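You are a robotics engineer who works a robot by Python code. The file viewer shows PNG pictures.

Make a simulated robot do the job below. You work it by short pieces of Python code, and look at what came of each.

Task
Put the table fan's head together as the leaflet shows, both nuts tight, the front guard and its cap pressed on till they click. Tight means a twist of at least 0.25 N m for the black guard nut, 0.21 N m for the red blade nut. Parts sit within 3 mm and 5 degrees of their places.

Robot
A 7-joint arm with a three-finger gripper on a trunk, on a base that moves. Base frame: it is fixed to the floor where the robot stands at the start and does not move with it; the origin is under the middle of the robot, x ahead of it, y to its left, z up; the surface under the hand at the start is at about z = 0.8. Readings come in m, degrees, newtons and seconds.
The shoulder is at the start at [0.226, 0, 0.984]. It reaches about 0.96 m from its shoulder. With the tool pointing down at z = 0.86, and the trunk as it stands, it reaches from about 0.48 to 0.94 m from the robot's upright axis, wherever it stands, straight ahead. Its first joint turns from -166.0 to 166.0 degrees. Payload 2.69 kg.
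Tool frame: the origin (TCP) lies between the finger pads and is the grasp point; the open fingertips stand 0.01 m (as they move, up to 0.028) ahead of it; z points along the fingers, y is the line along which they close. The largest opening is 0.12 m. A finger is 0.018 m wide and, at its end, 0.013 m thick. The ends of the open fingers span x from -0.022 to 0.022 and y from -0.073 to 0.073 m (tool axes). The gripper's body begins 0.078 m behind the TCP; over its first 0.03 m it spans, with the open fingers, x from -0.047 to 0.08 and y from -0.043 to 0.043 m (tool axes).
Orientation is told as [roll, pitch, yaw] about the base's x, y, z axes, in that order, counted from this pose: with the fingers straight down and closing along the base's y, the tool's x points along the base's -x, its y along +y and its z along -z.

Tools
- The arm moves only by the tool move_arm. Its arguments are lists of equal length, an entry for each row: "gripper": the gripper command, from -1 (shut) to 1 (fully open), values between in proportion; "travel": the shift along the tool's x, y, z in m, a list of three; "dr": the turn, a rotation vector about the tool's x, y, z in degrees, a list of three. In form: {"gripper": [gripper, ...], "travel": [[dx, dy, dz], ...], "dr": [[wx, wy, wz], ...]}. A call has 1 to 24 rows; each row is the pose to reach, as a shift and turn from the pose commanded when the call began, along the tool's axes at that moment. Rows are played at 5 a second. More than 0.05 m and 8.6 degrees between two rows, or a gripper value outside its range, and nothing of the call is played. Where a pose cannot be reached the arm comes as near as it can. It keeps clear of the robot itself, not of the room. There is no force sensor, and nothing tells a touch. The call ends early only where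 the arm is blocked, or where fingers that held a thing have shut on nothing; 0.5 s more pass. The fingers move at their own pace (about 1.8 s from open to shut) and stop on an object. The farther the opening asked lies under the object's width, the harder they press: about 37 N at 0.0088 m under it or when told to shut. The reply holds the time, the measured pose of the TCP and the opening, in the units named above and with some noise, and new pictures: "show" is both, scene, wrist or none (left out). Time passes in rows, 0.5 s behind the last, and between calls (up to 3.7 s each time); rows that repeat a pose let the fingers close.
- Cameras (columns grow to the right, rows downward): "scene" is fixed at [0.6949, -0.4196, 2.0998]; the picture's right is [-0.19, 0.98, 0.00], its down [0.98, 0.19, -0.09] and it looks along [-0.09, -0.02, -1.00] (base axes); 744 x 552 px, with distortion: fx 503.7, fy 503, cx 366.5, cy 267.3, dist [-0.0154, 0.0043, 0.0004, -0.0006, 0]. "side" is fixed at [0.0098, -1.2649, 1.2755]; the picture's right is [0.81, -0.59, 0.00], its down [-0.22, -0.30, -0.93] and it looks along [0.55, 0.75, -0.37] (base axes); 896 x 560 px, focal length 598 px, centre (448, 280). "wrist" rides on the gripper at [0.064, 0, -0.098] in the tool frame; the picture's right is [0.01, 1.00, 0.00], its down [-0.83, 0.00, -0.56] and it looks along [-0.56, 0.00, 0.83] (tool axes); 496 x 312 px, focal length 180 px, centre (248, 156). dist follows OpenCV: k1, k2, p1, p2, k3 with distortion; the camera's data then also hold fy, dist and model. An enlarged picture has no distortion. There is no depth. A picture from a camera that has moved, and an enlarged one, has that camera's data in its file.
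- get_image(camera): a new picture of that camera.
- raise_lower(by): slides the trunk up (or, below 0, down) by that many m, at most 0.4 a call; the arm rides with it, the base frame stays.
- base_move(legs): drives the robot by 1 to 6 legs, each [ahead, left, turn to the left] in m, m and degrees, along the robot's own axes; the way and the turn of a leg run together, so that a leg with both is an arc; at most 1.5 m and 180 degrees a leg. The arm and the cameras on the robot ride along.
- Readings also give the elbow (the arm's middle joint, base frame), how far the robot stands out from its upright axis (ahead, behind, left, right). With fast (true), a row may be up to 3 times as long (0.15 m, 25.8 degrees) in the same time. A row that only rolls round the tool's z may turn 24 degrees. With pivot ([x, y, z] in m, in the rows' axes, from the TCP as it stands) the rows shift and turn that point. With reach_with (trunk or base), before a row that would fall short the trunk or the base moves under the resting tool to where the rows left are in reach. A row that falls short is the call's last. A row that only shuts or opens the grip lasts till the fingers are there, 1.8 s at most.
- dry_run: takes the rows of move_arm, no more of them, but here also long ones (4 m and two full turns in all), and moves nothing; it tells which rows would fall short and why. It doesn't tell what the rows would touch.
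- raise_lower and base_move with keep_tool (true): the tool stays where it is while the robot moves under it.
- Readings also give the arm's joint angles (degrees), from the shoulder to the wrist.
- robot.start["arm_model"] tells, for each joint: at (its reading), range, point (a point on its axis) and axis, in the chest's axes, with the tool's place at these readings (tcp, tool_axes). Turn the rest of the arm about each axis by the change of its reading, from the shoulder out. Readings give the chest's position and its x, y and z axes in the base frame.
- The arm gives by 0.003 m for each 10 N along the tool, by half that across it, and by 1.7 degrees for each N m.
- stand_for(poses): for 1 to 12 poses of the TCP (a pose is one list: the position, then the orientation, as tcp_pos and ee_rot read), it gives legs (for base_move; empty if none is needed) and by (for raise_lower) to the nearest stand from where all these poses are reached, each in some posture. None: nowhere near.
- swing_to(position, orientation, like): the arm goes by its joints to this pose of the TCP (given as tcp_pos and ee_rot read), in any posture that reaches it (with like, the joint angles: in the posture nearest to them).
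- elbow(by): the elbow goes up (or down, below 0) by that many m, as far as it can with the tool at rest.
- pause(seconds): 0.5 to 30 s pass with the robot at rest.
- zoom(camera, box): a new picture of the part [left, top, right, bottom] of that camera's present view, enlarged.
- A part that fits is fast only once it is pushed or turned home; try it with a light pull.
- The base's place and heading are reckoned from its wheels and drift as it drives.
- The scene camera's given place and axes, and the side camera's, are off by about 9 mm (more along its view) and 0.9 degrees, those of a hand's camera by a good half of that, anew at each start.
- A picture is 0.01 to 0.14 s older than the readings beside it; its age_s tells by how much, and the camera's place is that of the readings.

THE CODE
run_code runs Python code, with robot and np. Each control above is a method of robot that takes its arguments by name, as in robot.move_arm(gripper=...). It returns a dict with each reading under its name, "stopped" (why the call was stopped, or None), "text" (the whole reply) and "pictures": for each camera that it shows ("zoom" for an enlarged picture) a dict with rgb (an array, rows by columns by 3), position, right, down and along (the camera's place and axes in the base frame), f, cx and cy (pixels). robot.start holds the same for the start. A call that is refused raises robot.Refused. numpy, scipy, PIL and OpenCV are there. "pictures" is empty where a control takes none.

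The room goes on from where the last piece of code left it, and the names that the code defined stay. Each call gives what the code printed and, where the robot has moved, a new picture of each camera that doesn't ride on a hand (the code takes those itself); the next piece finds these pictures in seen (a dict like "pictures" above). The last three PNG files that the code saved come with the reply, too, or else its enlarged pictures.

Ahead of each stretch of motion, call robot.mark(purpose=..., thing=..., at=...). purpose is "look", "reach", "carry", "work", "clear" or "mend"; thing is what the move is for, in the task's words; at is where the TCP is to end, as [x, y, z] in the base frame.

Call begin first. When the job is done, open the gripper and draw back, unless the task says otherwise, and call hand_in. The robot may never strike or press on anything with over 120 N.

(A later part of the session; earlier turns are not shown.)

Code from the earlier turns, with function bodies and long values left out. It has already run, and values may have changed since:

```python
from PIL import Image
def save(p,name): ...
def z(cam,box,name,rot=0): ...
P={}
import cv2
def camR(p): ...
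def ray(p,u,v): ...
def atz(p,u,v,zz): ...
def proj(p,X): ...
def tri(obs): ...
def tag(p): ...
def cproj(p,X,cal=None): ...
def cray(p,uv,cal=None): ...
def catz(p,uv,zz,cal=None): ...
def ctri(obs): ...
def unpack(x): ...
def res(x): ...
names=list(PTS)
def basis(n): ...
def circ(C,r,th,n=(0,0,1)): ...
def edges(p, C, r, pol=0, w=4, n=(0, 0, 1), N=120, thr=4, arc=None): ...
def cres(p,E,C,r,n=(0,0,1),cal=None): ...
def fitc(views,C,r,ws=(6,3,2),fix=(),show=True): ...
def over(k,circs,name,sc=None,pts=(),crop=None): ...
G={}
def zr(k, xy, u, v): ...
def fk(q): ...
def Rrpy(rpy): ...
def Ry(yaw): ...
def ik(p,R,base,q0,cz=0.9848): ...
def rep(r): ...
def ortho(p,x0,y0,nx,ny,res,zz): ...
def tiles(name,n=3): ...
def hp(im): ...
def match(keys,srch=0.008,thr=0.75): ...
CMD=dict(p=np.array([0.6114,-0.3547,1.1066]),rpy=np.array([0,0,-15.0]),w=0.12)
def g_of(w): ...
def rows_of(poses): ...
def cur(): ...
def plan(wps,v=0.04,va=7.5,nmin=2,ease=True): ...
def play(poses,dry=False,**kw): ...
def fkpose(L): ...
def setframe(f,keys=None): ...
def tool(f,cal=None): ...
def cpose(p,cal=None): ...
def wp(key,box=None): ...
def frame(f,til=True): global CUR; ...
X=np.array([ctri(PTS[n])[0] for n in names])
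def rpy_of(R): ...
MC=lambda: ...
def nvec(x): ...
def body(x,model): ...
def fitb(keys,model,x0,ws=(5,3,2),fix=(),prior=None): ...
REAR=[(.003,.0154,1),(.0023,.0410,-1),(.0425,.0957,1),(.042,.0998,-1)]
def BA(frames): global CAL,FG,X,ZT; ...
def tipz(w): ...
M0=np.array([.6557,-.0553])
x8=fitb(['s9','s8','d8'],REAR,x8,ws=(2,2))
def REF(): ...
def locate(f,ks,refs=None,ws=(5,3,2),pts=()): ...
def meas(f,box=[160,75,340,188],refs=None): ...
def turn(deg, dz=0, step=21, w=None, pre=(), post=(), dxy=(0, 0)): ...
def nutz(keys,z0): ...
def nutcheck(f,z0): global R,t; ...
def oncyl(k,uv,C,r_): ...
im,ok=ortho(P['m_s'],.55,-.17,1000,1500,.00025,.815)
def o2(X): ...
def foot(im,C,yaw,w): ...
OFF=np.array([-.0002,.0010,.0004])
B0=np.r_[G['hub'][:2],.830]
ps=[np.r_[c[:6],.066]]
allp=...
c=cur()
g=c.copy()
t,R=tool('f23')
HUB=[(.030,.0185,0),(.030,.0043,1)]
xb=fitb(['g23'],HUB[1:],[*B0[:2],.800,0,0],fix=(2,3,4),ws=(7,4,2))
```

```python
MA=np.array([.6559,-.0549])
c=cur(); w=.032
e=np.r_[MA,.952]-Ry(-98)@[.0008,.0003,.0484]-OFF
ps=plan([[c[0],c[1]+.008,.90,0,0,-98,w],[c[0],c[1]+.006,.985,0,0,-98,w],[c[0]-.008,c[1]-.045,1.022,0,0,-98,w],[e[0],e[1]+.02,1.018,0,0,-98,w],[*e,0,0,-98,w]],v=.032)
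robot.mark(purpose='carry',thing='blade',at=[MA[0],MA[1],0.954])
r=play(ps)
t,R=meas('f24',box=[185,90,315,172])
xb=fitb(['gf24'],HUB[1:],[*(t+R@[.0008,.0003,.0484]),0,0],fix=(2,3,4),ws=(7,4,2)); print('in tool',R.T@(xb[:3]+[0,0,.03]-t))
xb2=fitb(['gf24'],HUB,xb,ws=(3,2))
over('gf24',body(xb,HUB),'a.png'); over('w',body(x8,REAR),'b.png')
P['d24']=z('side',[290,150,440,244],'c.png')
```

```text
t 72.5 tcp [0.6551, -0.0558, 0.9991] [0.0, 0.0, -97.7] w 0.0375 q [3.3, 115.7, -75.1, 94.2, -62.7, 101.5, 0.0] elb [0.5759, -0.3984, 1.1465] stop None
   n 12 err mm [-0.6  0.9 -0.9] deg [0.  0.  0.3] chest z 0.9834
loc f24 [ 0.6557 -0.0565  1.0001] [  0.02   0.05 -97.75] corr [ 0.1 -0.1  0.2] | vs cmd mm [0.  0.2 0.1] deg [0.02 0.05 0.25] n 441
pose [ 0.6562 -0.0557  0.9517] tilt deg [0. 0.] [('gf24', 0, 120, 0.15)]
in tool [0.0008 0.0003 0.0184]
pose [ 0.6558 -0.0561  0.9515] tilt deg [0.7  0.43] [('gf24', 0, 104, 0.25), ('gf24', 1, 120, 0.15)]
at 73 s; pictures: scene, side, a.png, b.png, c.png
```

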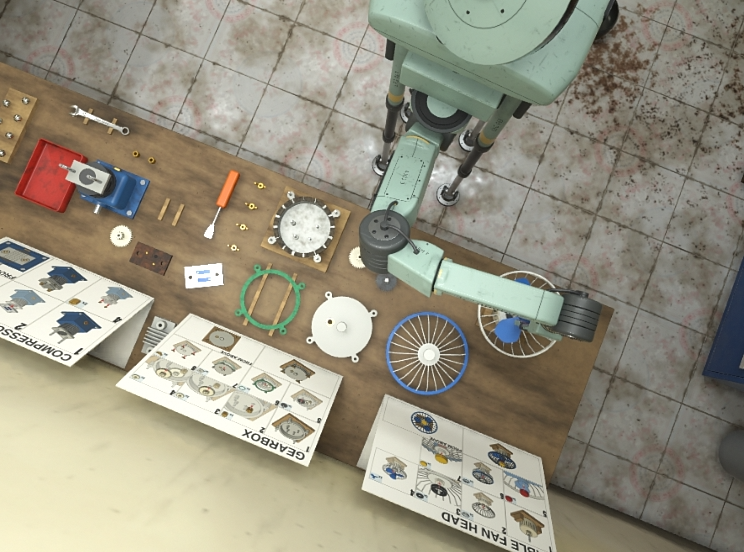

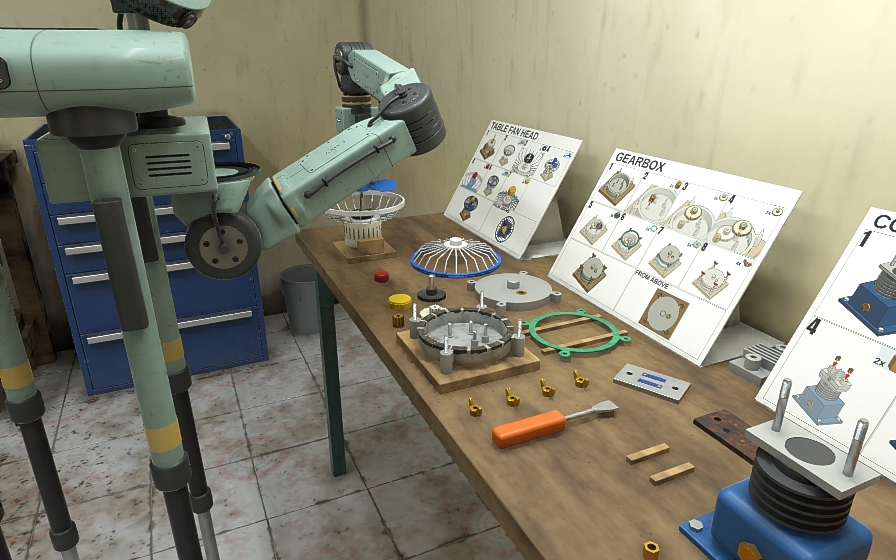

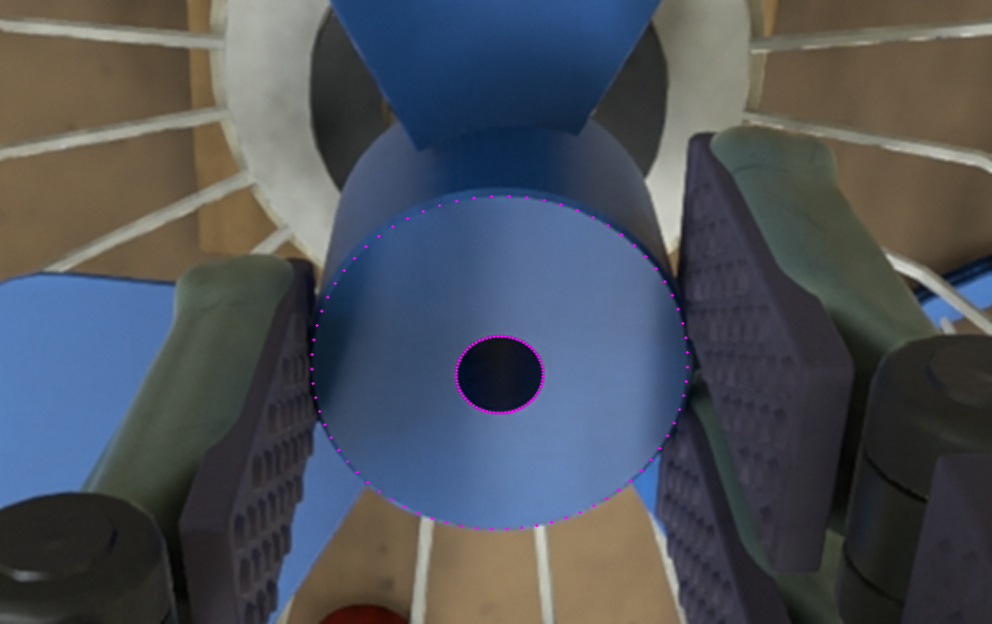

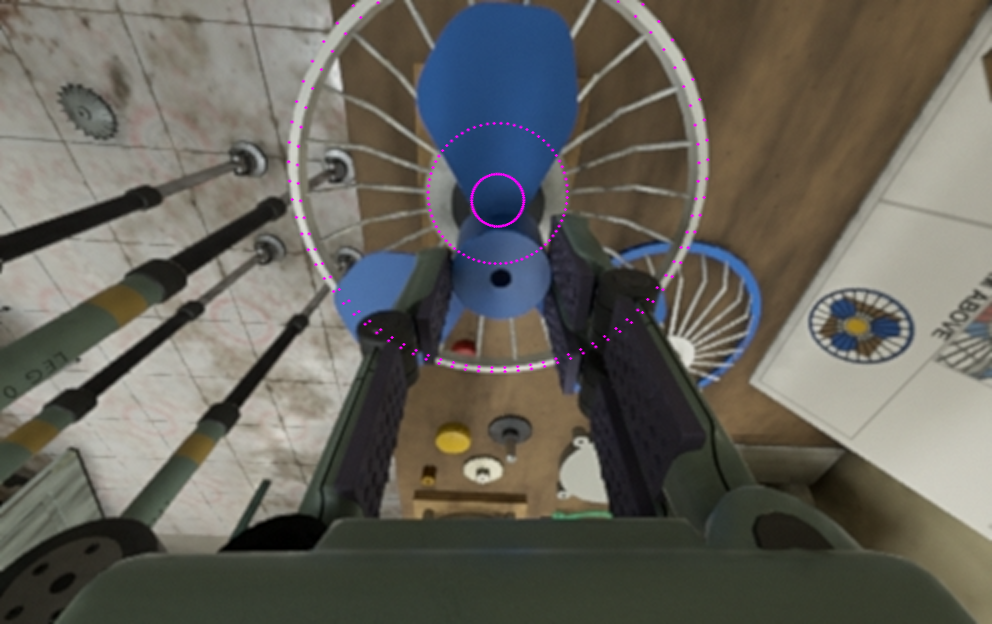

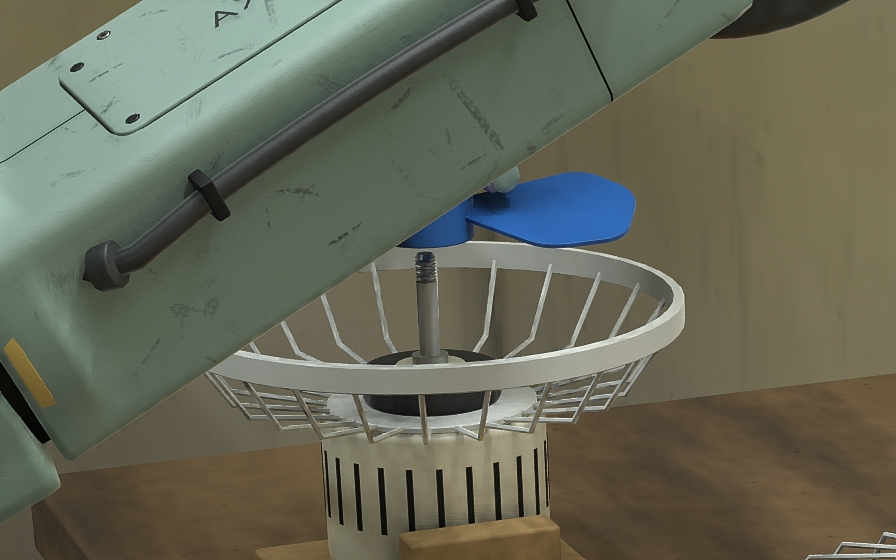

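```python
TIP,e_=ctri([(k,u/2,v/2) for k,u,v in[('g12',507,495),('gf13',499,538),('gf14',505,555),('gf15',503,564),('gf16',505,569),('gf17',504,579),('gf18',500,583),('gf19',502,585),('gf20',508,578),('gf21',507,592)]]); print(TIP,e_)
print('hub right edge about shaft axis',zr('d24',M0,473,233),'shaft edges',zr('d24',M0,416,300),zr('d24',M0,438.3,300))
over('d24',[[*xb[:3],.019],[*M0,.946,.004],[*M0,.93,.004]],'a.png',sc=6,crop=(370,190,510,320))
```

```text
[ 0.6559 -0.055   0.946 ] [0.2, 0.1, 0.3, 0.1, 0.1, 0.0, 0.2, 0.1, 0.1, 0.1]
hub right edge about shaft axis (np.float64(0.9535), 0.0188) shaft edges (np.float64(0.9278), 0.0044) (np.float64(0.9275), 0.0042)
at 73 s; pictures: a.png
```

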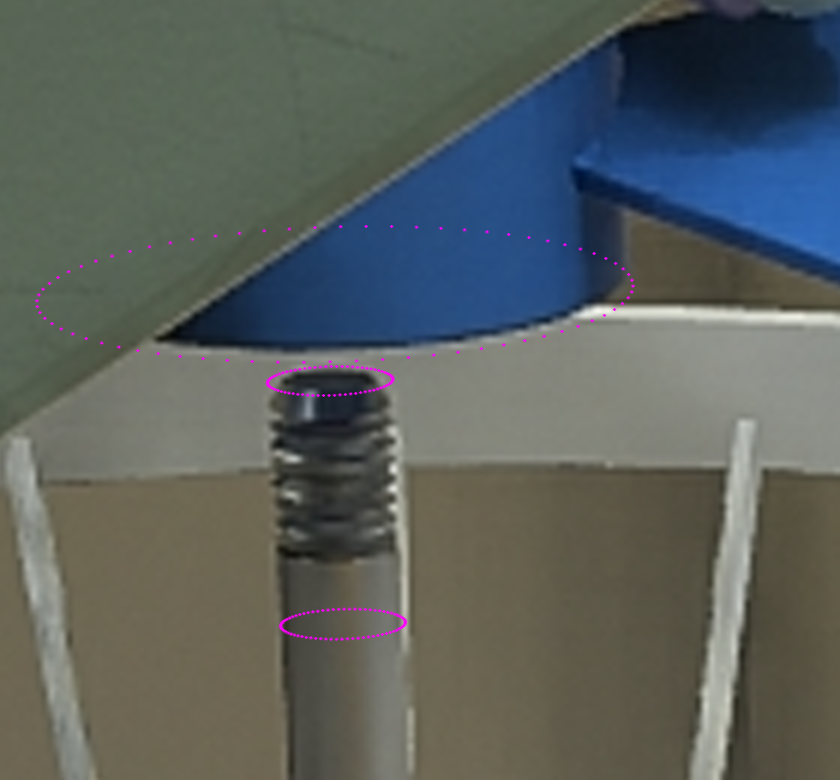

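```python
c=cur(); g=c+[-.0002,.00045,-.012,0,0,0,0]
ps=[c+[-.0002,.00045,-.003,0,0,0,0],c+[-.0002,.00045,-.006,0,0,0,0],c+[-.0002,.00045,-.009,0,0,0,0],g]
r=play(ps)
t,R=meas('f25',box=[185,90,315,172])
xb=fitb(['gf25'],HUB[1:],[*(t+R@[.0008,.0003,.0484]),0,0],fix=(2,3,4),ws=(7,4,2)); print('in tool',R.T@(xb[:3]+[0,0,.03]-t))
over('gf25',[],'a.png')
P['d25']=z('side',[290,150,440,244],'c.png')
```

```text
t 73.6 tcp [0.6549, -0.0547, 0.9889] [0.0, 0.0, -97.7] w 0.0375 q [3.5, 115.0, -75.8, 95.3, -63.4, 100.5, 0.4] elb [0.5787, -0.3994, 1.1446] stop None
   n 4 err mm [-0.6  1.5  0.9] deg [0.  0.  0.3] chest z 0.9834
loc f25 [ 0.6557 -0.056   0.989 ] [  0.02   0.04 -97.79] corr [ 0.7 -0.2 -0.1] | vs cmd mm [0.2 0.2 1. ] deg [0.02 0.04 0.21] n 458
pose [ 0.6562 -0.0552  0.9406] tilt deg [0. 0.] [('gf25', 0, 120, 0.17)]
in tool [0.0008 0.0003 0.0184]
at 74 s; pictures: scene, side, a.png, c.png
```

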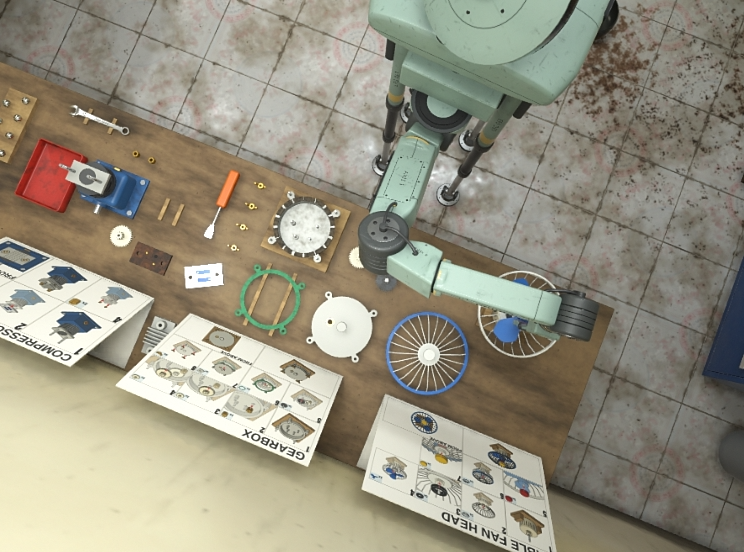

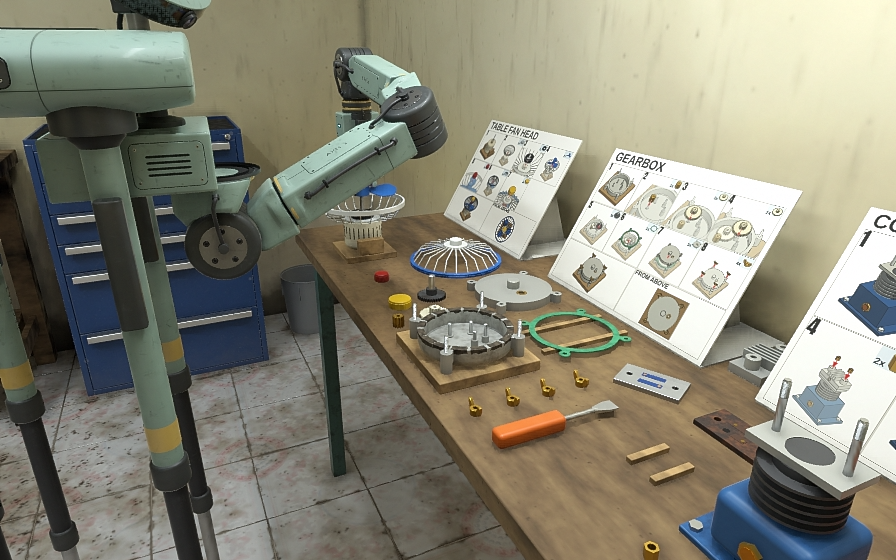

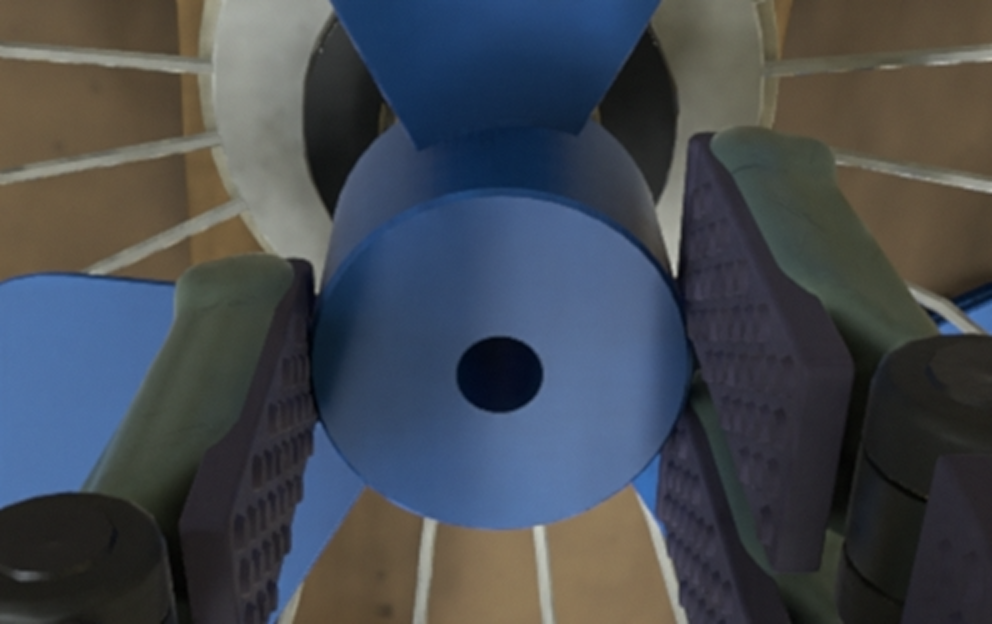

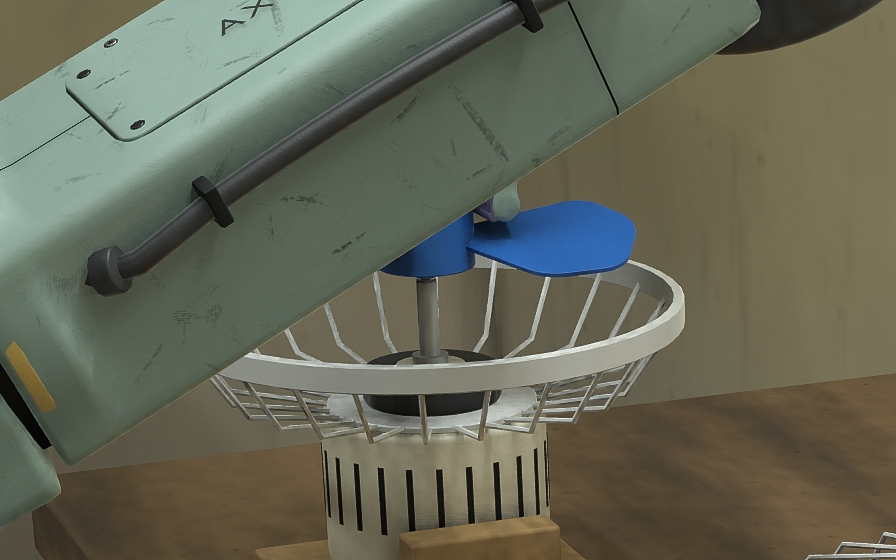

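```python
c=cur(); g=c.copy(); g[0]-=.0002; g[2]=.9512
r=play(plan([g],v=.008))
t,R=meas('f26',box=[185,90,315,172])
xb=fitb(['gf26'],HUB[:1],[*(t+R@[.0008,.0003,.0484]),0,0],fix=(2,3,4),ws=(4,2)); print('in tool',R.T@(xb[:3]+[0,0,.03]-t))
over('gf26',[],'a.png'); over('w',[],'b.png')
P['d26']=z('side',[290,150,440,244],'c.png')
```

```text
t 75.2 tcp [0.6542, -0.0552, 0.9539] [0.1, 0.1, -97.7] w 0.0375 q [4.2, 112.6, -78.1, 98.9, -65.7, 97.3, 1.6] elb [0.5852, -0.4048, 1.1267] stop None
   n 7 err mm [-1.1  1.   2.7] deg [0.1 0.1 0.3] chest z 0.9836
loc f26 [ 0.655  -0.0562  0.9541] [  0.07   0.13 -97.81] corr [ 0.5 -0.2  0.1] | vs cmd mm [-0.2 -0.   2.9] deg [0.07 0.13 0.19] n 485
pose [ 0.6555 -0.0555  0.9057] tilt deg [0. 0.] [('gf26', 0, 100, 0.24)]
in tool [0.0007 0.0004 0.0184]
at 75 s; pictures: scene, side, a.png, b.png, c.png
```

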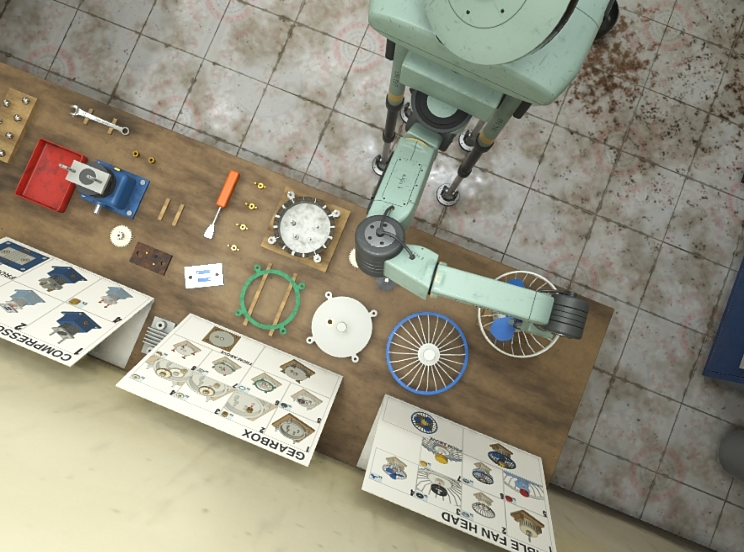

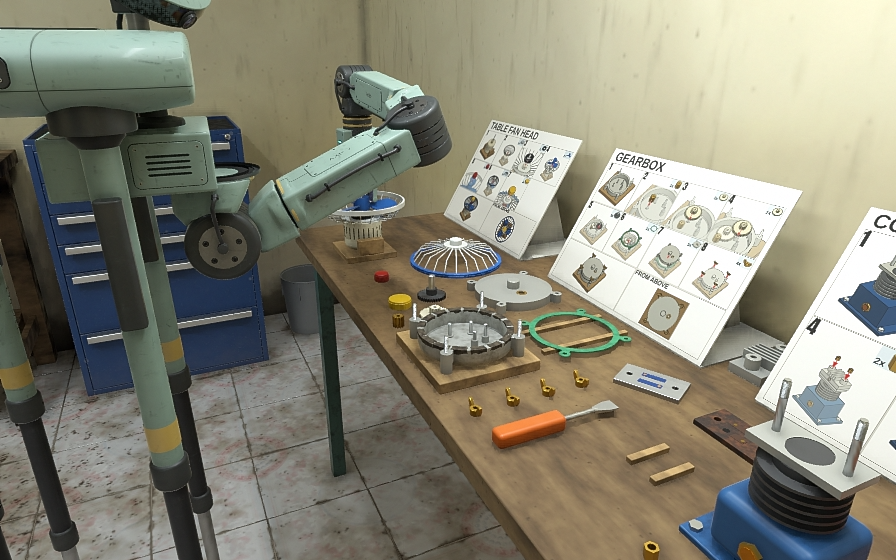

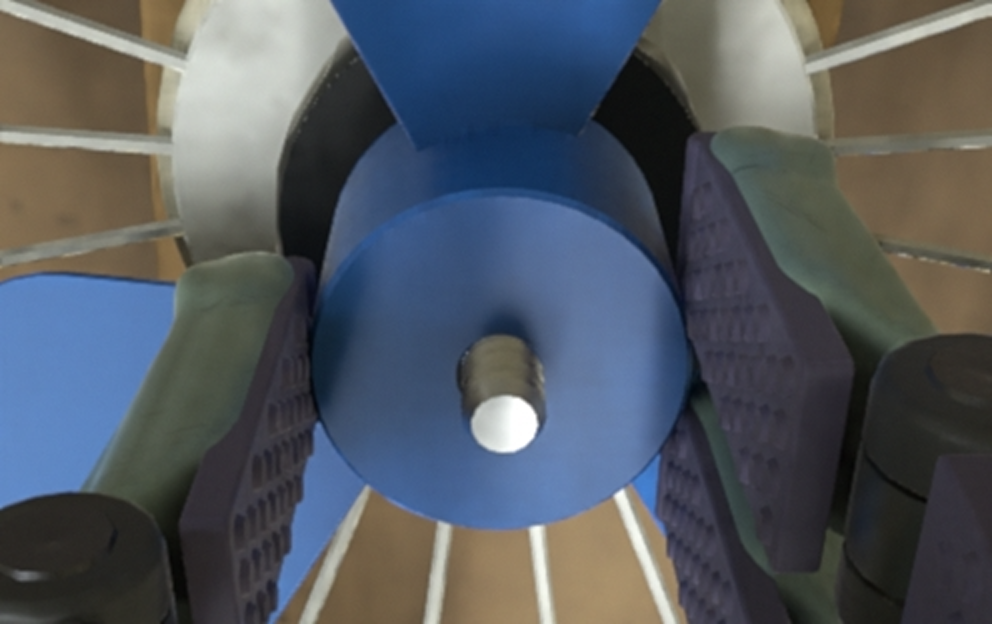

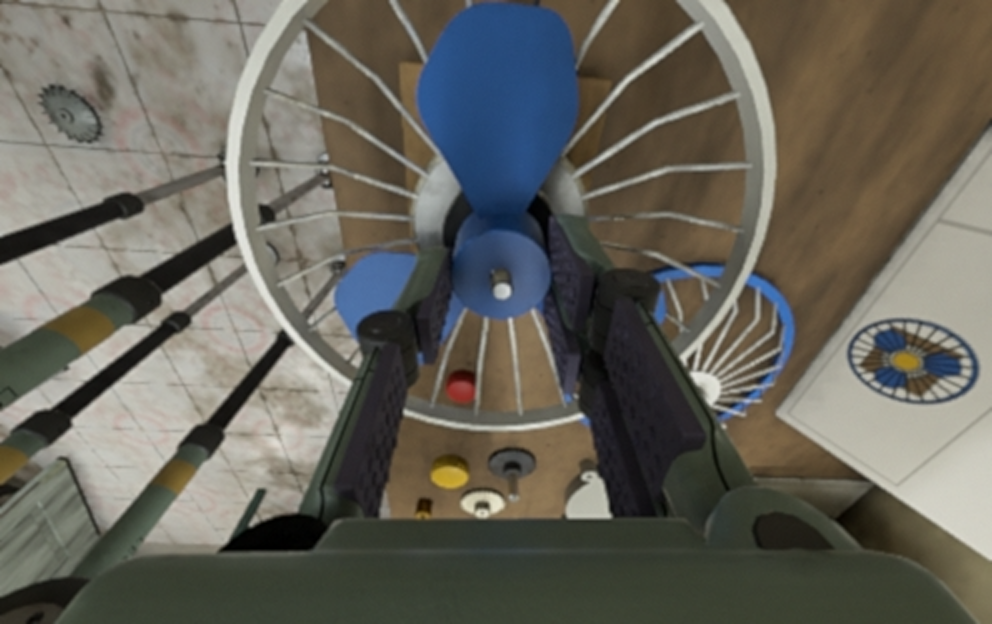

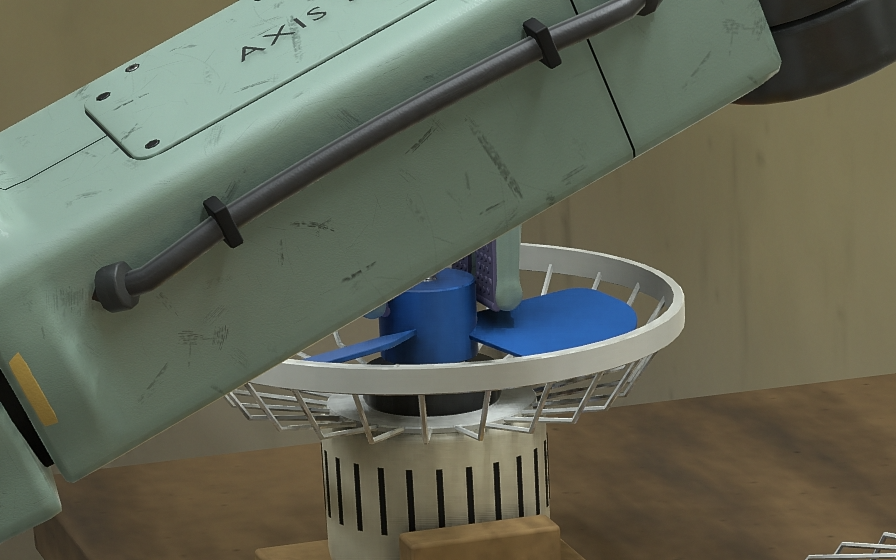

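```python
z('scene',[400,404,450,441],'a.png',180)
wp('lf',[410,150,496,210]); over('lf',[],'b.png')
z('side',[452,165,492,200],'c.png')
```

```text
at 75 s; pictures: a.png, b.png, c.png
```

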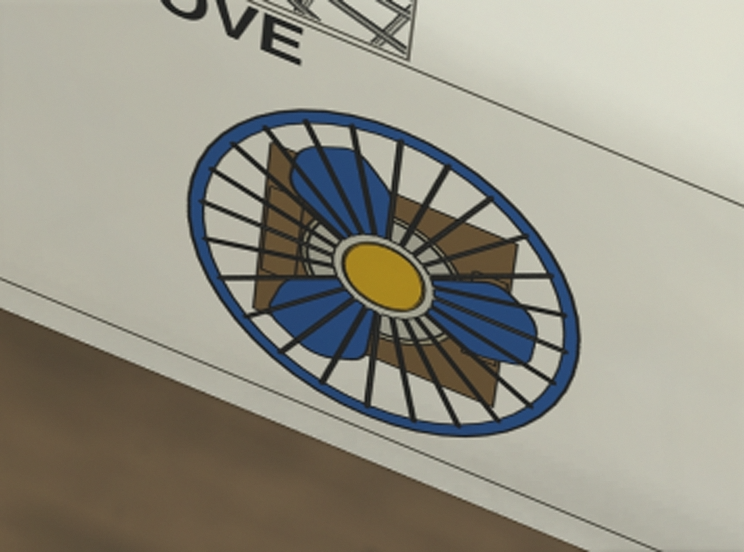

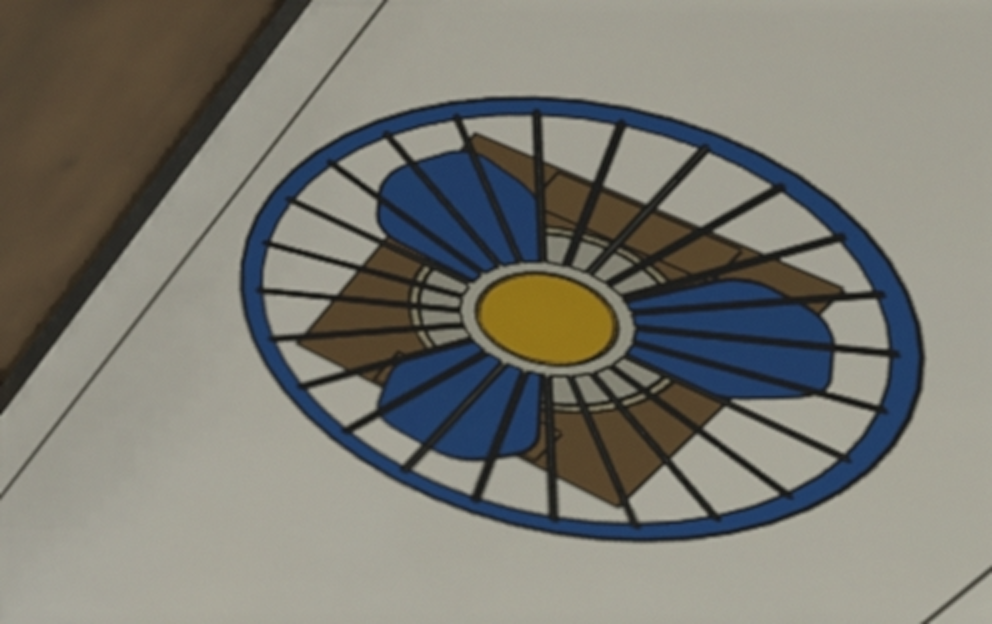

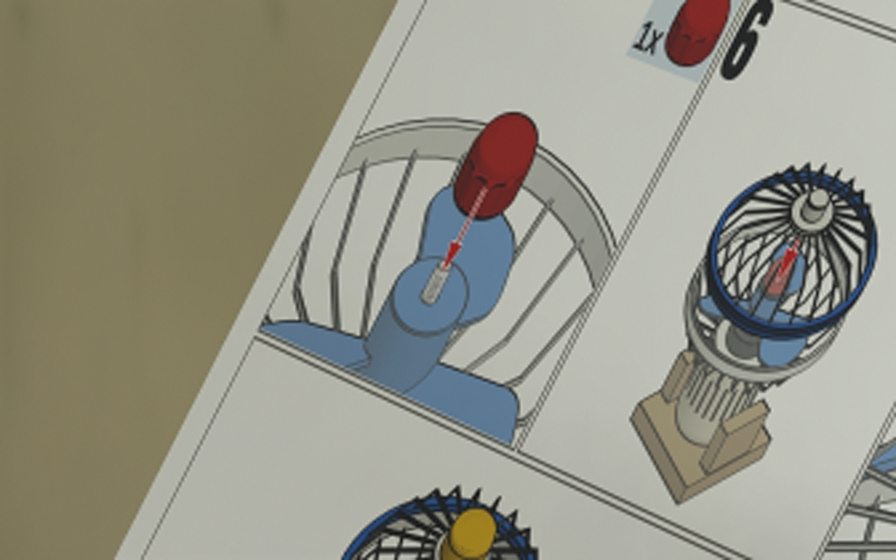

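```python
a1=oncyl('gf26',[417/2,148/2],xb,.019);a2=oncyl('gf26',[581/2,133/2],xb,.019);print(a1,a2,(a1[1]+a2[1])/2)
A_,B_,C_,D_=[X[names.index(n)] for n in 'ABCD']; print('cradle',np.degrees(np.arctan2(*(B_-A_+C_-D_)[1::-1])))
RD=X[names.index('red')].copy(); CP=X[names.index('cap')].copy(); KN=X[names.index('knob')].copy()
G['red']=fitc([('n_s',0)],[RD[0],RD[1],.808],.016,fix=(2,))
G['cap']=fitc([('n_s',0)],[CP[0],CP[1],.812],.0218,fix=(2,))
print(RD,CP,KN)
for y in(-42,-20,0):
    q,e,pts=ik([RD[0],RD[1],.831],Ry(y),[.042,-.272,-15],np.array([35,105,-70,125,-70,95,-40.])); print(y,q.round(),e,pts[3])
```

```text
(array([ 0.6496, -0.0375,  0.9184]), np.float64(108.25444726027877)) (array([ 0.6666, -0.04  ,  0.9131]), np.float64(54.593197413987646)) 81.4238223371332
cradle 78.2358509627283
[ 0.5978 -0.2357  0.808   0.0157] [(108, 0.35)]
[ 0.5563 -0.3702  0.812   0.0212] [(113, 0.31)]
[ 0.5973 -0.2353  0.8159] [ 0.5568 -0.3703  0.8164] [ 0.7915 -0.2377  0.8545]
-42 [ 36.  98. -79. 132. -77.  93. -56.] 5.1072416438726623e-05 [ 0.5105 -0.5855  1.0409]
-20 [ 36.  96. -78. 132. -78.  95. -78.] 0.00010118566715985445 [ 0.5132 -0.5851  1.0296]
0 [ 35.  94. -78. 132. -78.  96. -98.] 0.00015083935823217103 [ 0.5152 -0.5846  1.0203]
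at 75 s; pictures: none, as the robot has not moved
```

```python
r=turn(-56.8,-.002,step=16,post=[.052])
c=cur(); y0_=c[5]
RD=np.array([.5975,-.2355])
allp=plan([[c[0],c[1]-.002,.985,0,0,y0_,.052],[c[0]-.018,c[1]-.06,1.0,0,0,-34,.052],[RD[0]+.004,RD[1]+.014,.972,0,0,-20,.05],[RD[0],RD[1]-.0005,.925,0,0,-15,.048],[RD[0],RD[1]-.0005,.872,0,0,-15,.048]],v=.032)
print(allp[:,:3])
robot.mark(purpose='clear',thing='blade',at=allp[1,:3].tolist())
r=play(allp[:2])
robot.mark(purpose='reach',thing='red blade nut',at=[RD[0],RD[1],0.831])
r=play(allp[2:])
frame('f27')
wp('g27',[175,70,325,165])
t,R=tool('f27'); print(t,rpy_of(R))
over('g27',[[*RD,.8162,.0135],[*RD,.8112,.016],[*RD,.802,.016]],'a.png'); over('w',[],'b.png')
P['s27']=z('scene',[458,266,582,362],'c.png')
```

```text
t 76.9 tcp [0.6547, -0.0548, 0.9539] [0.2, 0.2, -40.9] w 0.0523 q [2.5, 106.2, -73.0, 98.9, -70.8, 103.2, -52.9] elb [0.5982, -0.3996, 1.0942] stop None
   n 6 err mm [-0.6  1.4  0.7] deg [0.2 0.2 0.3] ["joints allow a turn about the tool's z of: [230.0, -120.0]"]
[[ 0.6553 -0.0564  0.966 ]
 [ 0.6539 -0.0637  0.9901]
 [ 0.6449 -0.0925  0.9979]
 [ 0.6353 -0.1222  0.9999]
 [ 0.6254 -0.1516  0.997 ]
 [ 0.6153 -0.1806  0.9909]
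 [ 0.6057 -0.2085  0.9808]
 [ 0.5995 -0.2288  0.9592]
 [ 0.5975 -0.2359  0.9289]
 [ 0.5975 -0.236   0.8988]
 [ 0.5975 -0.236   0.8798]
 [ 0.5975 -0.236   0.872 ]]
t 77.8 tcp [0.6546, -0.0643, 0.9912] [0.1, -0.1, -40.5] w 0.0523 q [2.8, 109.0, -70.2, 96.4, -68.1, 106.4, -54.4] elb [0.5893, -0.3992, 1.112] stop None
   n 2 err mm [ 0.7 -0.6  1.1] deg [ 0.1  -0.1   0.13] chest z 0.9834
t 80.1 tcp [0.5981, -0.235, 0.8724] [0.2, -0.1, -15.2] w 0.0477 q [36.2, 100.7, -73.4, 129.8, -71.3, 95.4, -83.8] elb [0.5095, -0.5839, 1.0614] stop None
   n 10 err mm [0.6 1.  0.4] deg [ 0.2 -0.1 -0.2] chest z 0.9844
matched 21 [-0.1495  0.0456] [0.1785 0.0455]
[ 0.5975 -0.235   0.8723] [  0.1931  -0.0885 -15.1234]
at 80 s; pictures: scene, side, a.png, b.png, c.png
```

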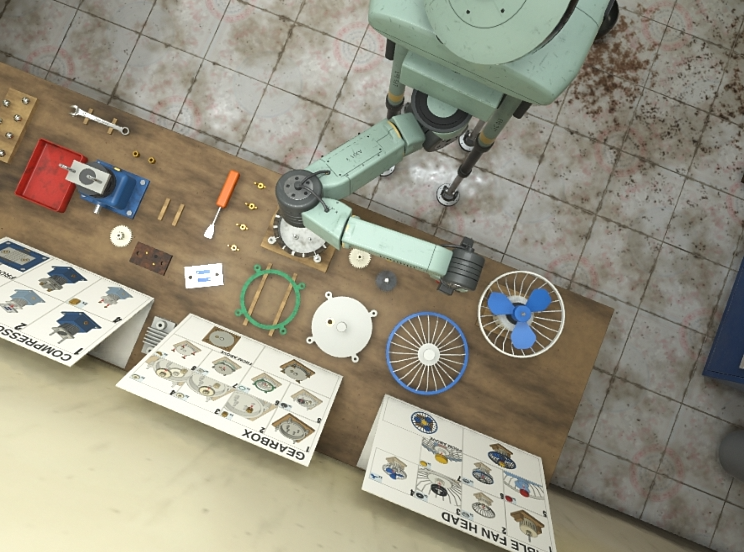

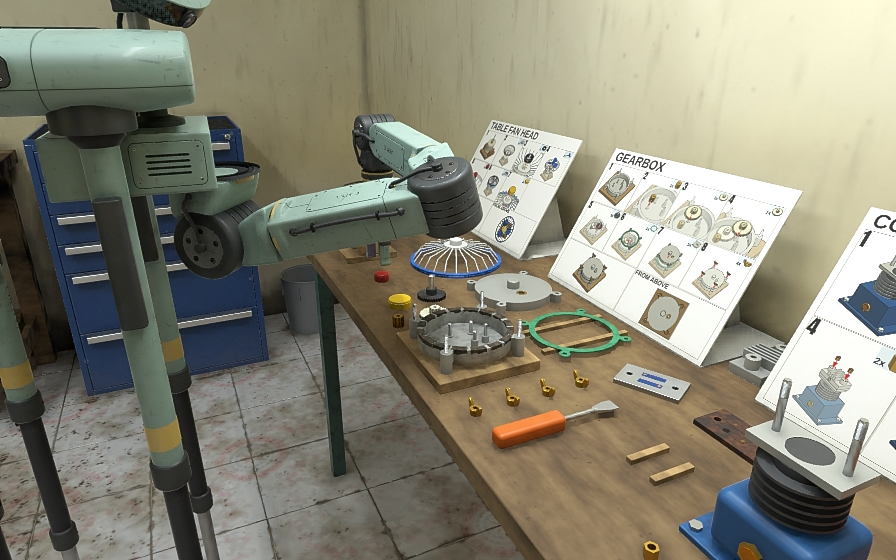

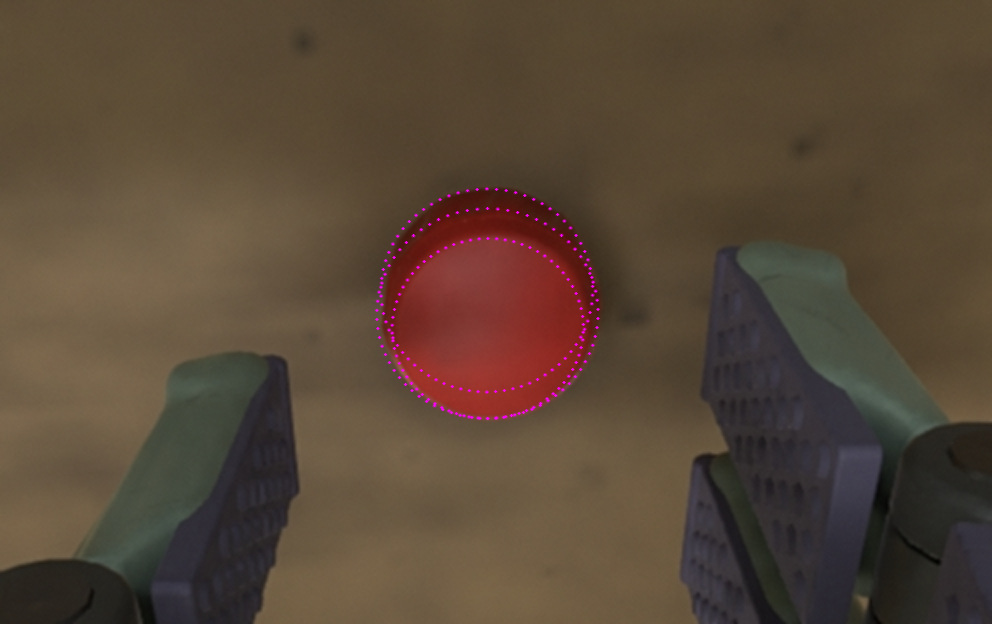

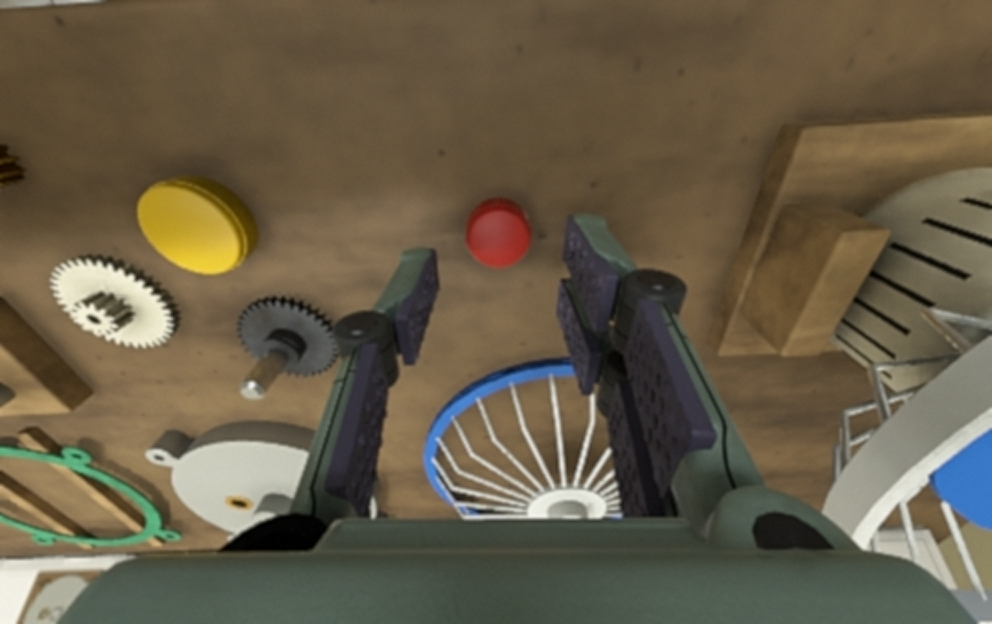

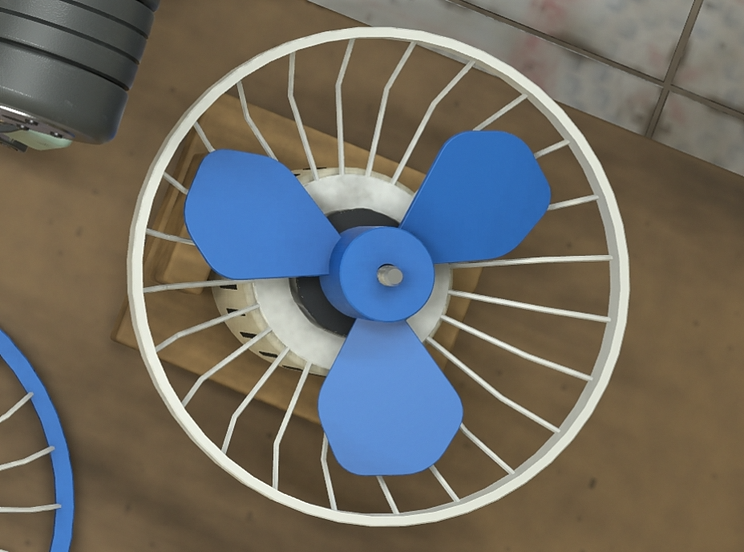

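```python
c=cur(); g=c.copy(); g[:2]+=RD-t[:2]; g[2]=.8295; g[3]-=.15; g[6]=.044
r=play(list(plan([g],v=.02))+[np.r_[g[:6],.027]])
frame('f28')
wp('g28',[195,95,305,164])
t,R=tool('f28'); print(t,rpy_of(R))
RED=[(.0145,.0148,0),(.002,.016,0)]
x=[*RD,.8002,0,0]
over('g28',body(np.array(x),RED),'a.png')
P['d28']=z('side',[320,225,470,319],'b.png'); over('d28',body(np.array(x),RED),'b.png',sc=4,crop=(260,220,480,370))
```

```text
t 82.4 tcp [0.5983, -0.2349, 0.8299] [0.1, 0.4, -15.1] w 0.0305 q [36.3, 97.9, -79.3, 131.6, -76.7, 92.6, -83.5] elb [0.5119, -0.5861, 1.0414] stop None
   n 5 err mm [0.8 1.6 0.4] deg [ 0.25  0.4  -0.1 ] chest z 0.9844
matched 14 [-0.2072  0.7129] [0.1521 0.0988]
[ 0.5976 -0.2349  0.8301] [  0.0228   0.3546 -15.0998]
at 82 s; pictures: scene, side, a.png, b.png
```

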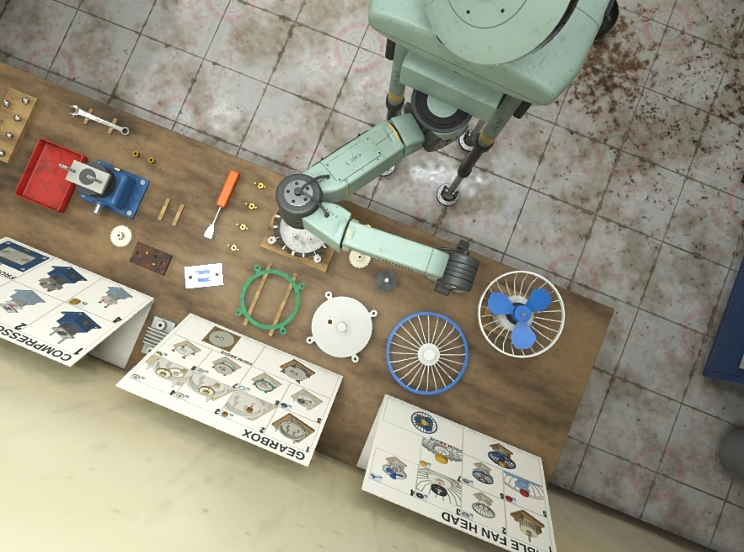

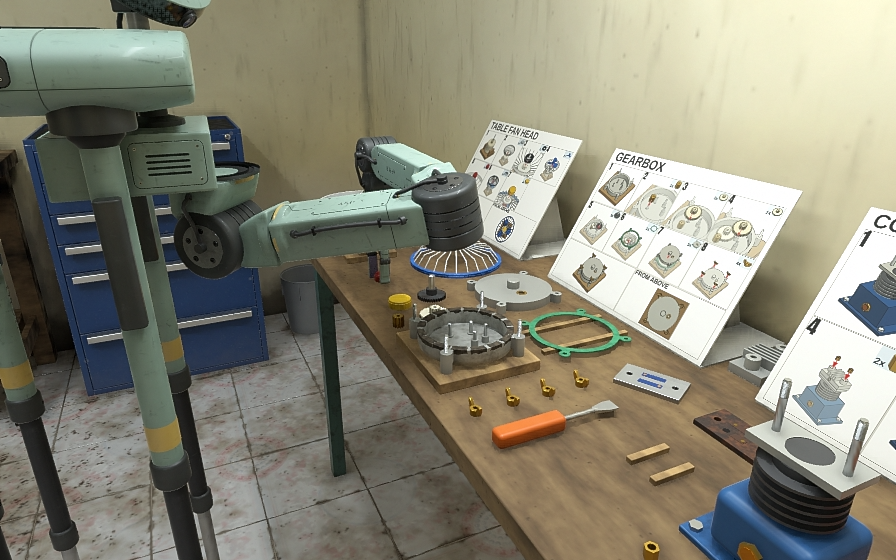

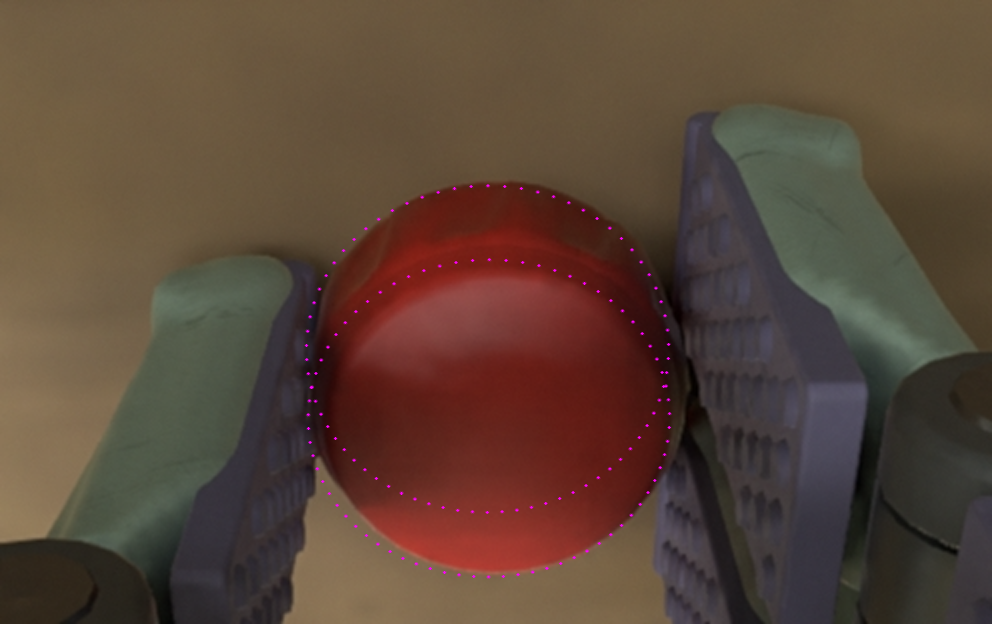

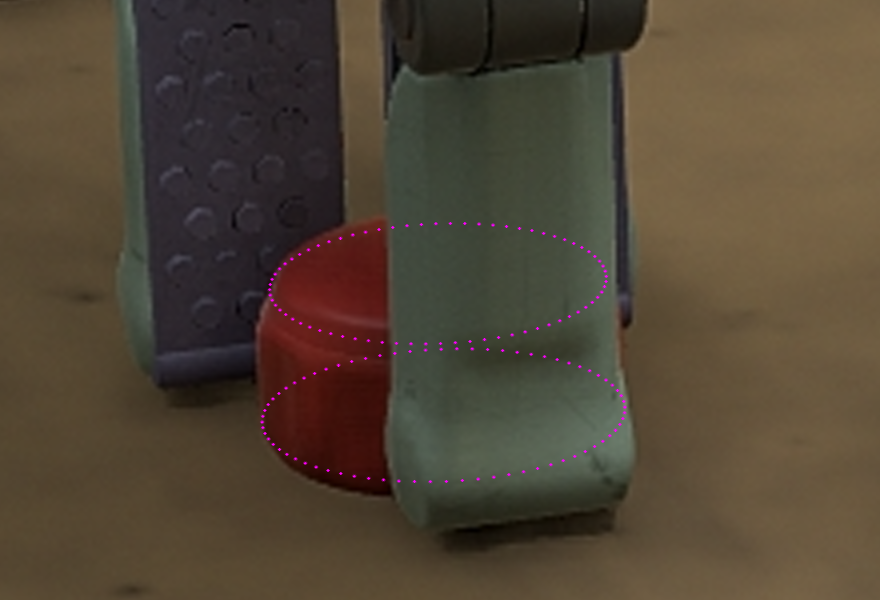

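```python
def redfit(k,t,R,it):
    yaw=rpy_of(R)[2]
    mdl=[(.0145,.0148,0,{k:(yaw-55,yaw+55)}),(.002,.016,0,{k:(yaw+125,yaw+235)})]
    x=fitb([k],mdl,[*(t+R@np.array(it)),0,0],fix=(2,3,4),ws=(7,4,3)); print('in tool',R.T@(x[:3]-t)); return x,R.T@(x[:3]-t)
xr,IT=redfit('g28',t,R,[0,.0004,.0299])
c=cur(); w=.027
MA=np.array([.6559,-.0550])
e=np.r_[MA,.951]-Ry(66)@IT-[0,.0008,.0002]
ps=plan([[c[0],c[1],.885,0,0,-10,w],[c[0]+.006,c[1]+.02,.965,0,0,10,w],[c[0]+.028,c[1]+.09,1.0,0,0,36,w],[e[0]-.005,e[1]-.016,.998,0,0.1,62,w],[*e,0,.2,66,w]],v=.032)
robot.mark(purpose='carry',thing='red blade nut',at=[MA[0],MA[1],0.97])
r=play(ps)
t,R=meas('f29',box=[195,95,305,164])
xr,IT=redfit('gf29',t,R,IT)
over('gf29',body(xr,RED)+[[*MA,.9357,.0185]],'a.png')
P['d29']=z('side',[290,150,440,244],'c.png')
```

```text
pose [ 0.5973 -0.2344  0.8002] tilt deg [0. 0.] [('g28', 0, 120, 0.68), ('g28', 1, 105, 0.57)]
in tool [0.0002 0.0003 0.0299]
t 85.9 tcp [0.6556, -0.0531, 0.9817] [-0.2, 0.4, 65.9] w 0.0305 q [0.2, 105.8, -69.3, 95.5, -71.3, 108.6, -159.7] elb [0.6018, -0.3904, 1.0914] stop None
   n 15 err mm [-0.7  2.6  1. ] deg [-0.2  0.2 -0.1] chest z 0.9832
loc f29 [ 0.6573 -0.0542  0.9811] [-0.09  0.47 65.92] corr [ 0.9 -0.4 -0.3] | vs cmd mm [1.  1.6 0.4] deg [-0.09  0.27 -0.08] n 497
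pose [ 0.657  -0.0546  0.9512] tilt deg [0. 0.] [('gf29', 0, 120, 0.38), ('gf29', 1, 120, 0.28)]
in tool [0.0003 0.0001 0.0299]
at 86 s; pictures: scene, side, a.png, c.png
```

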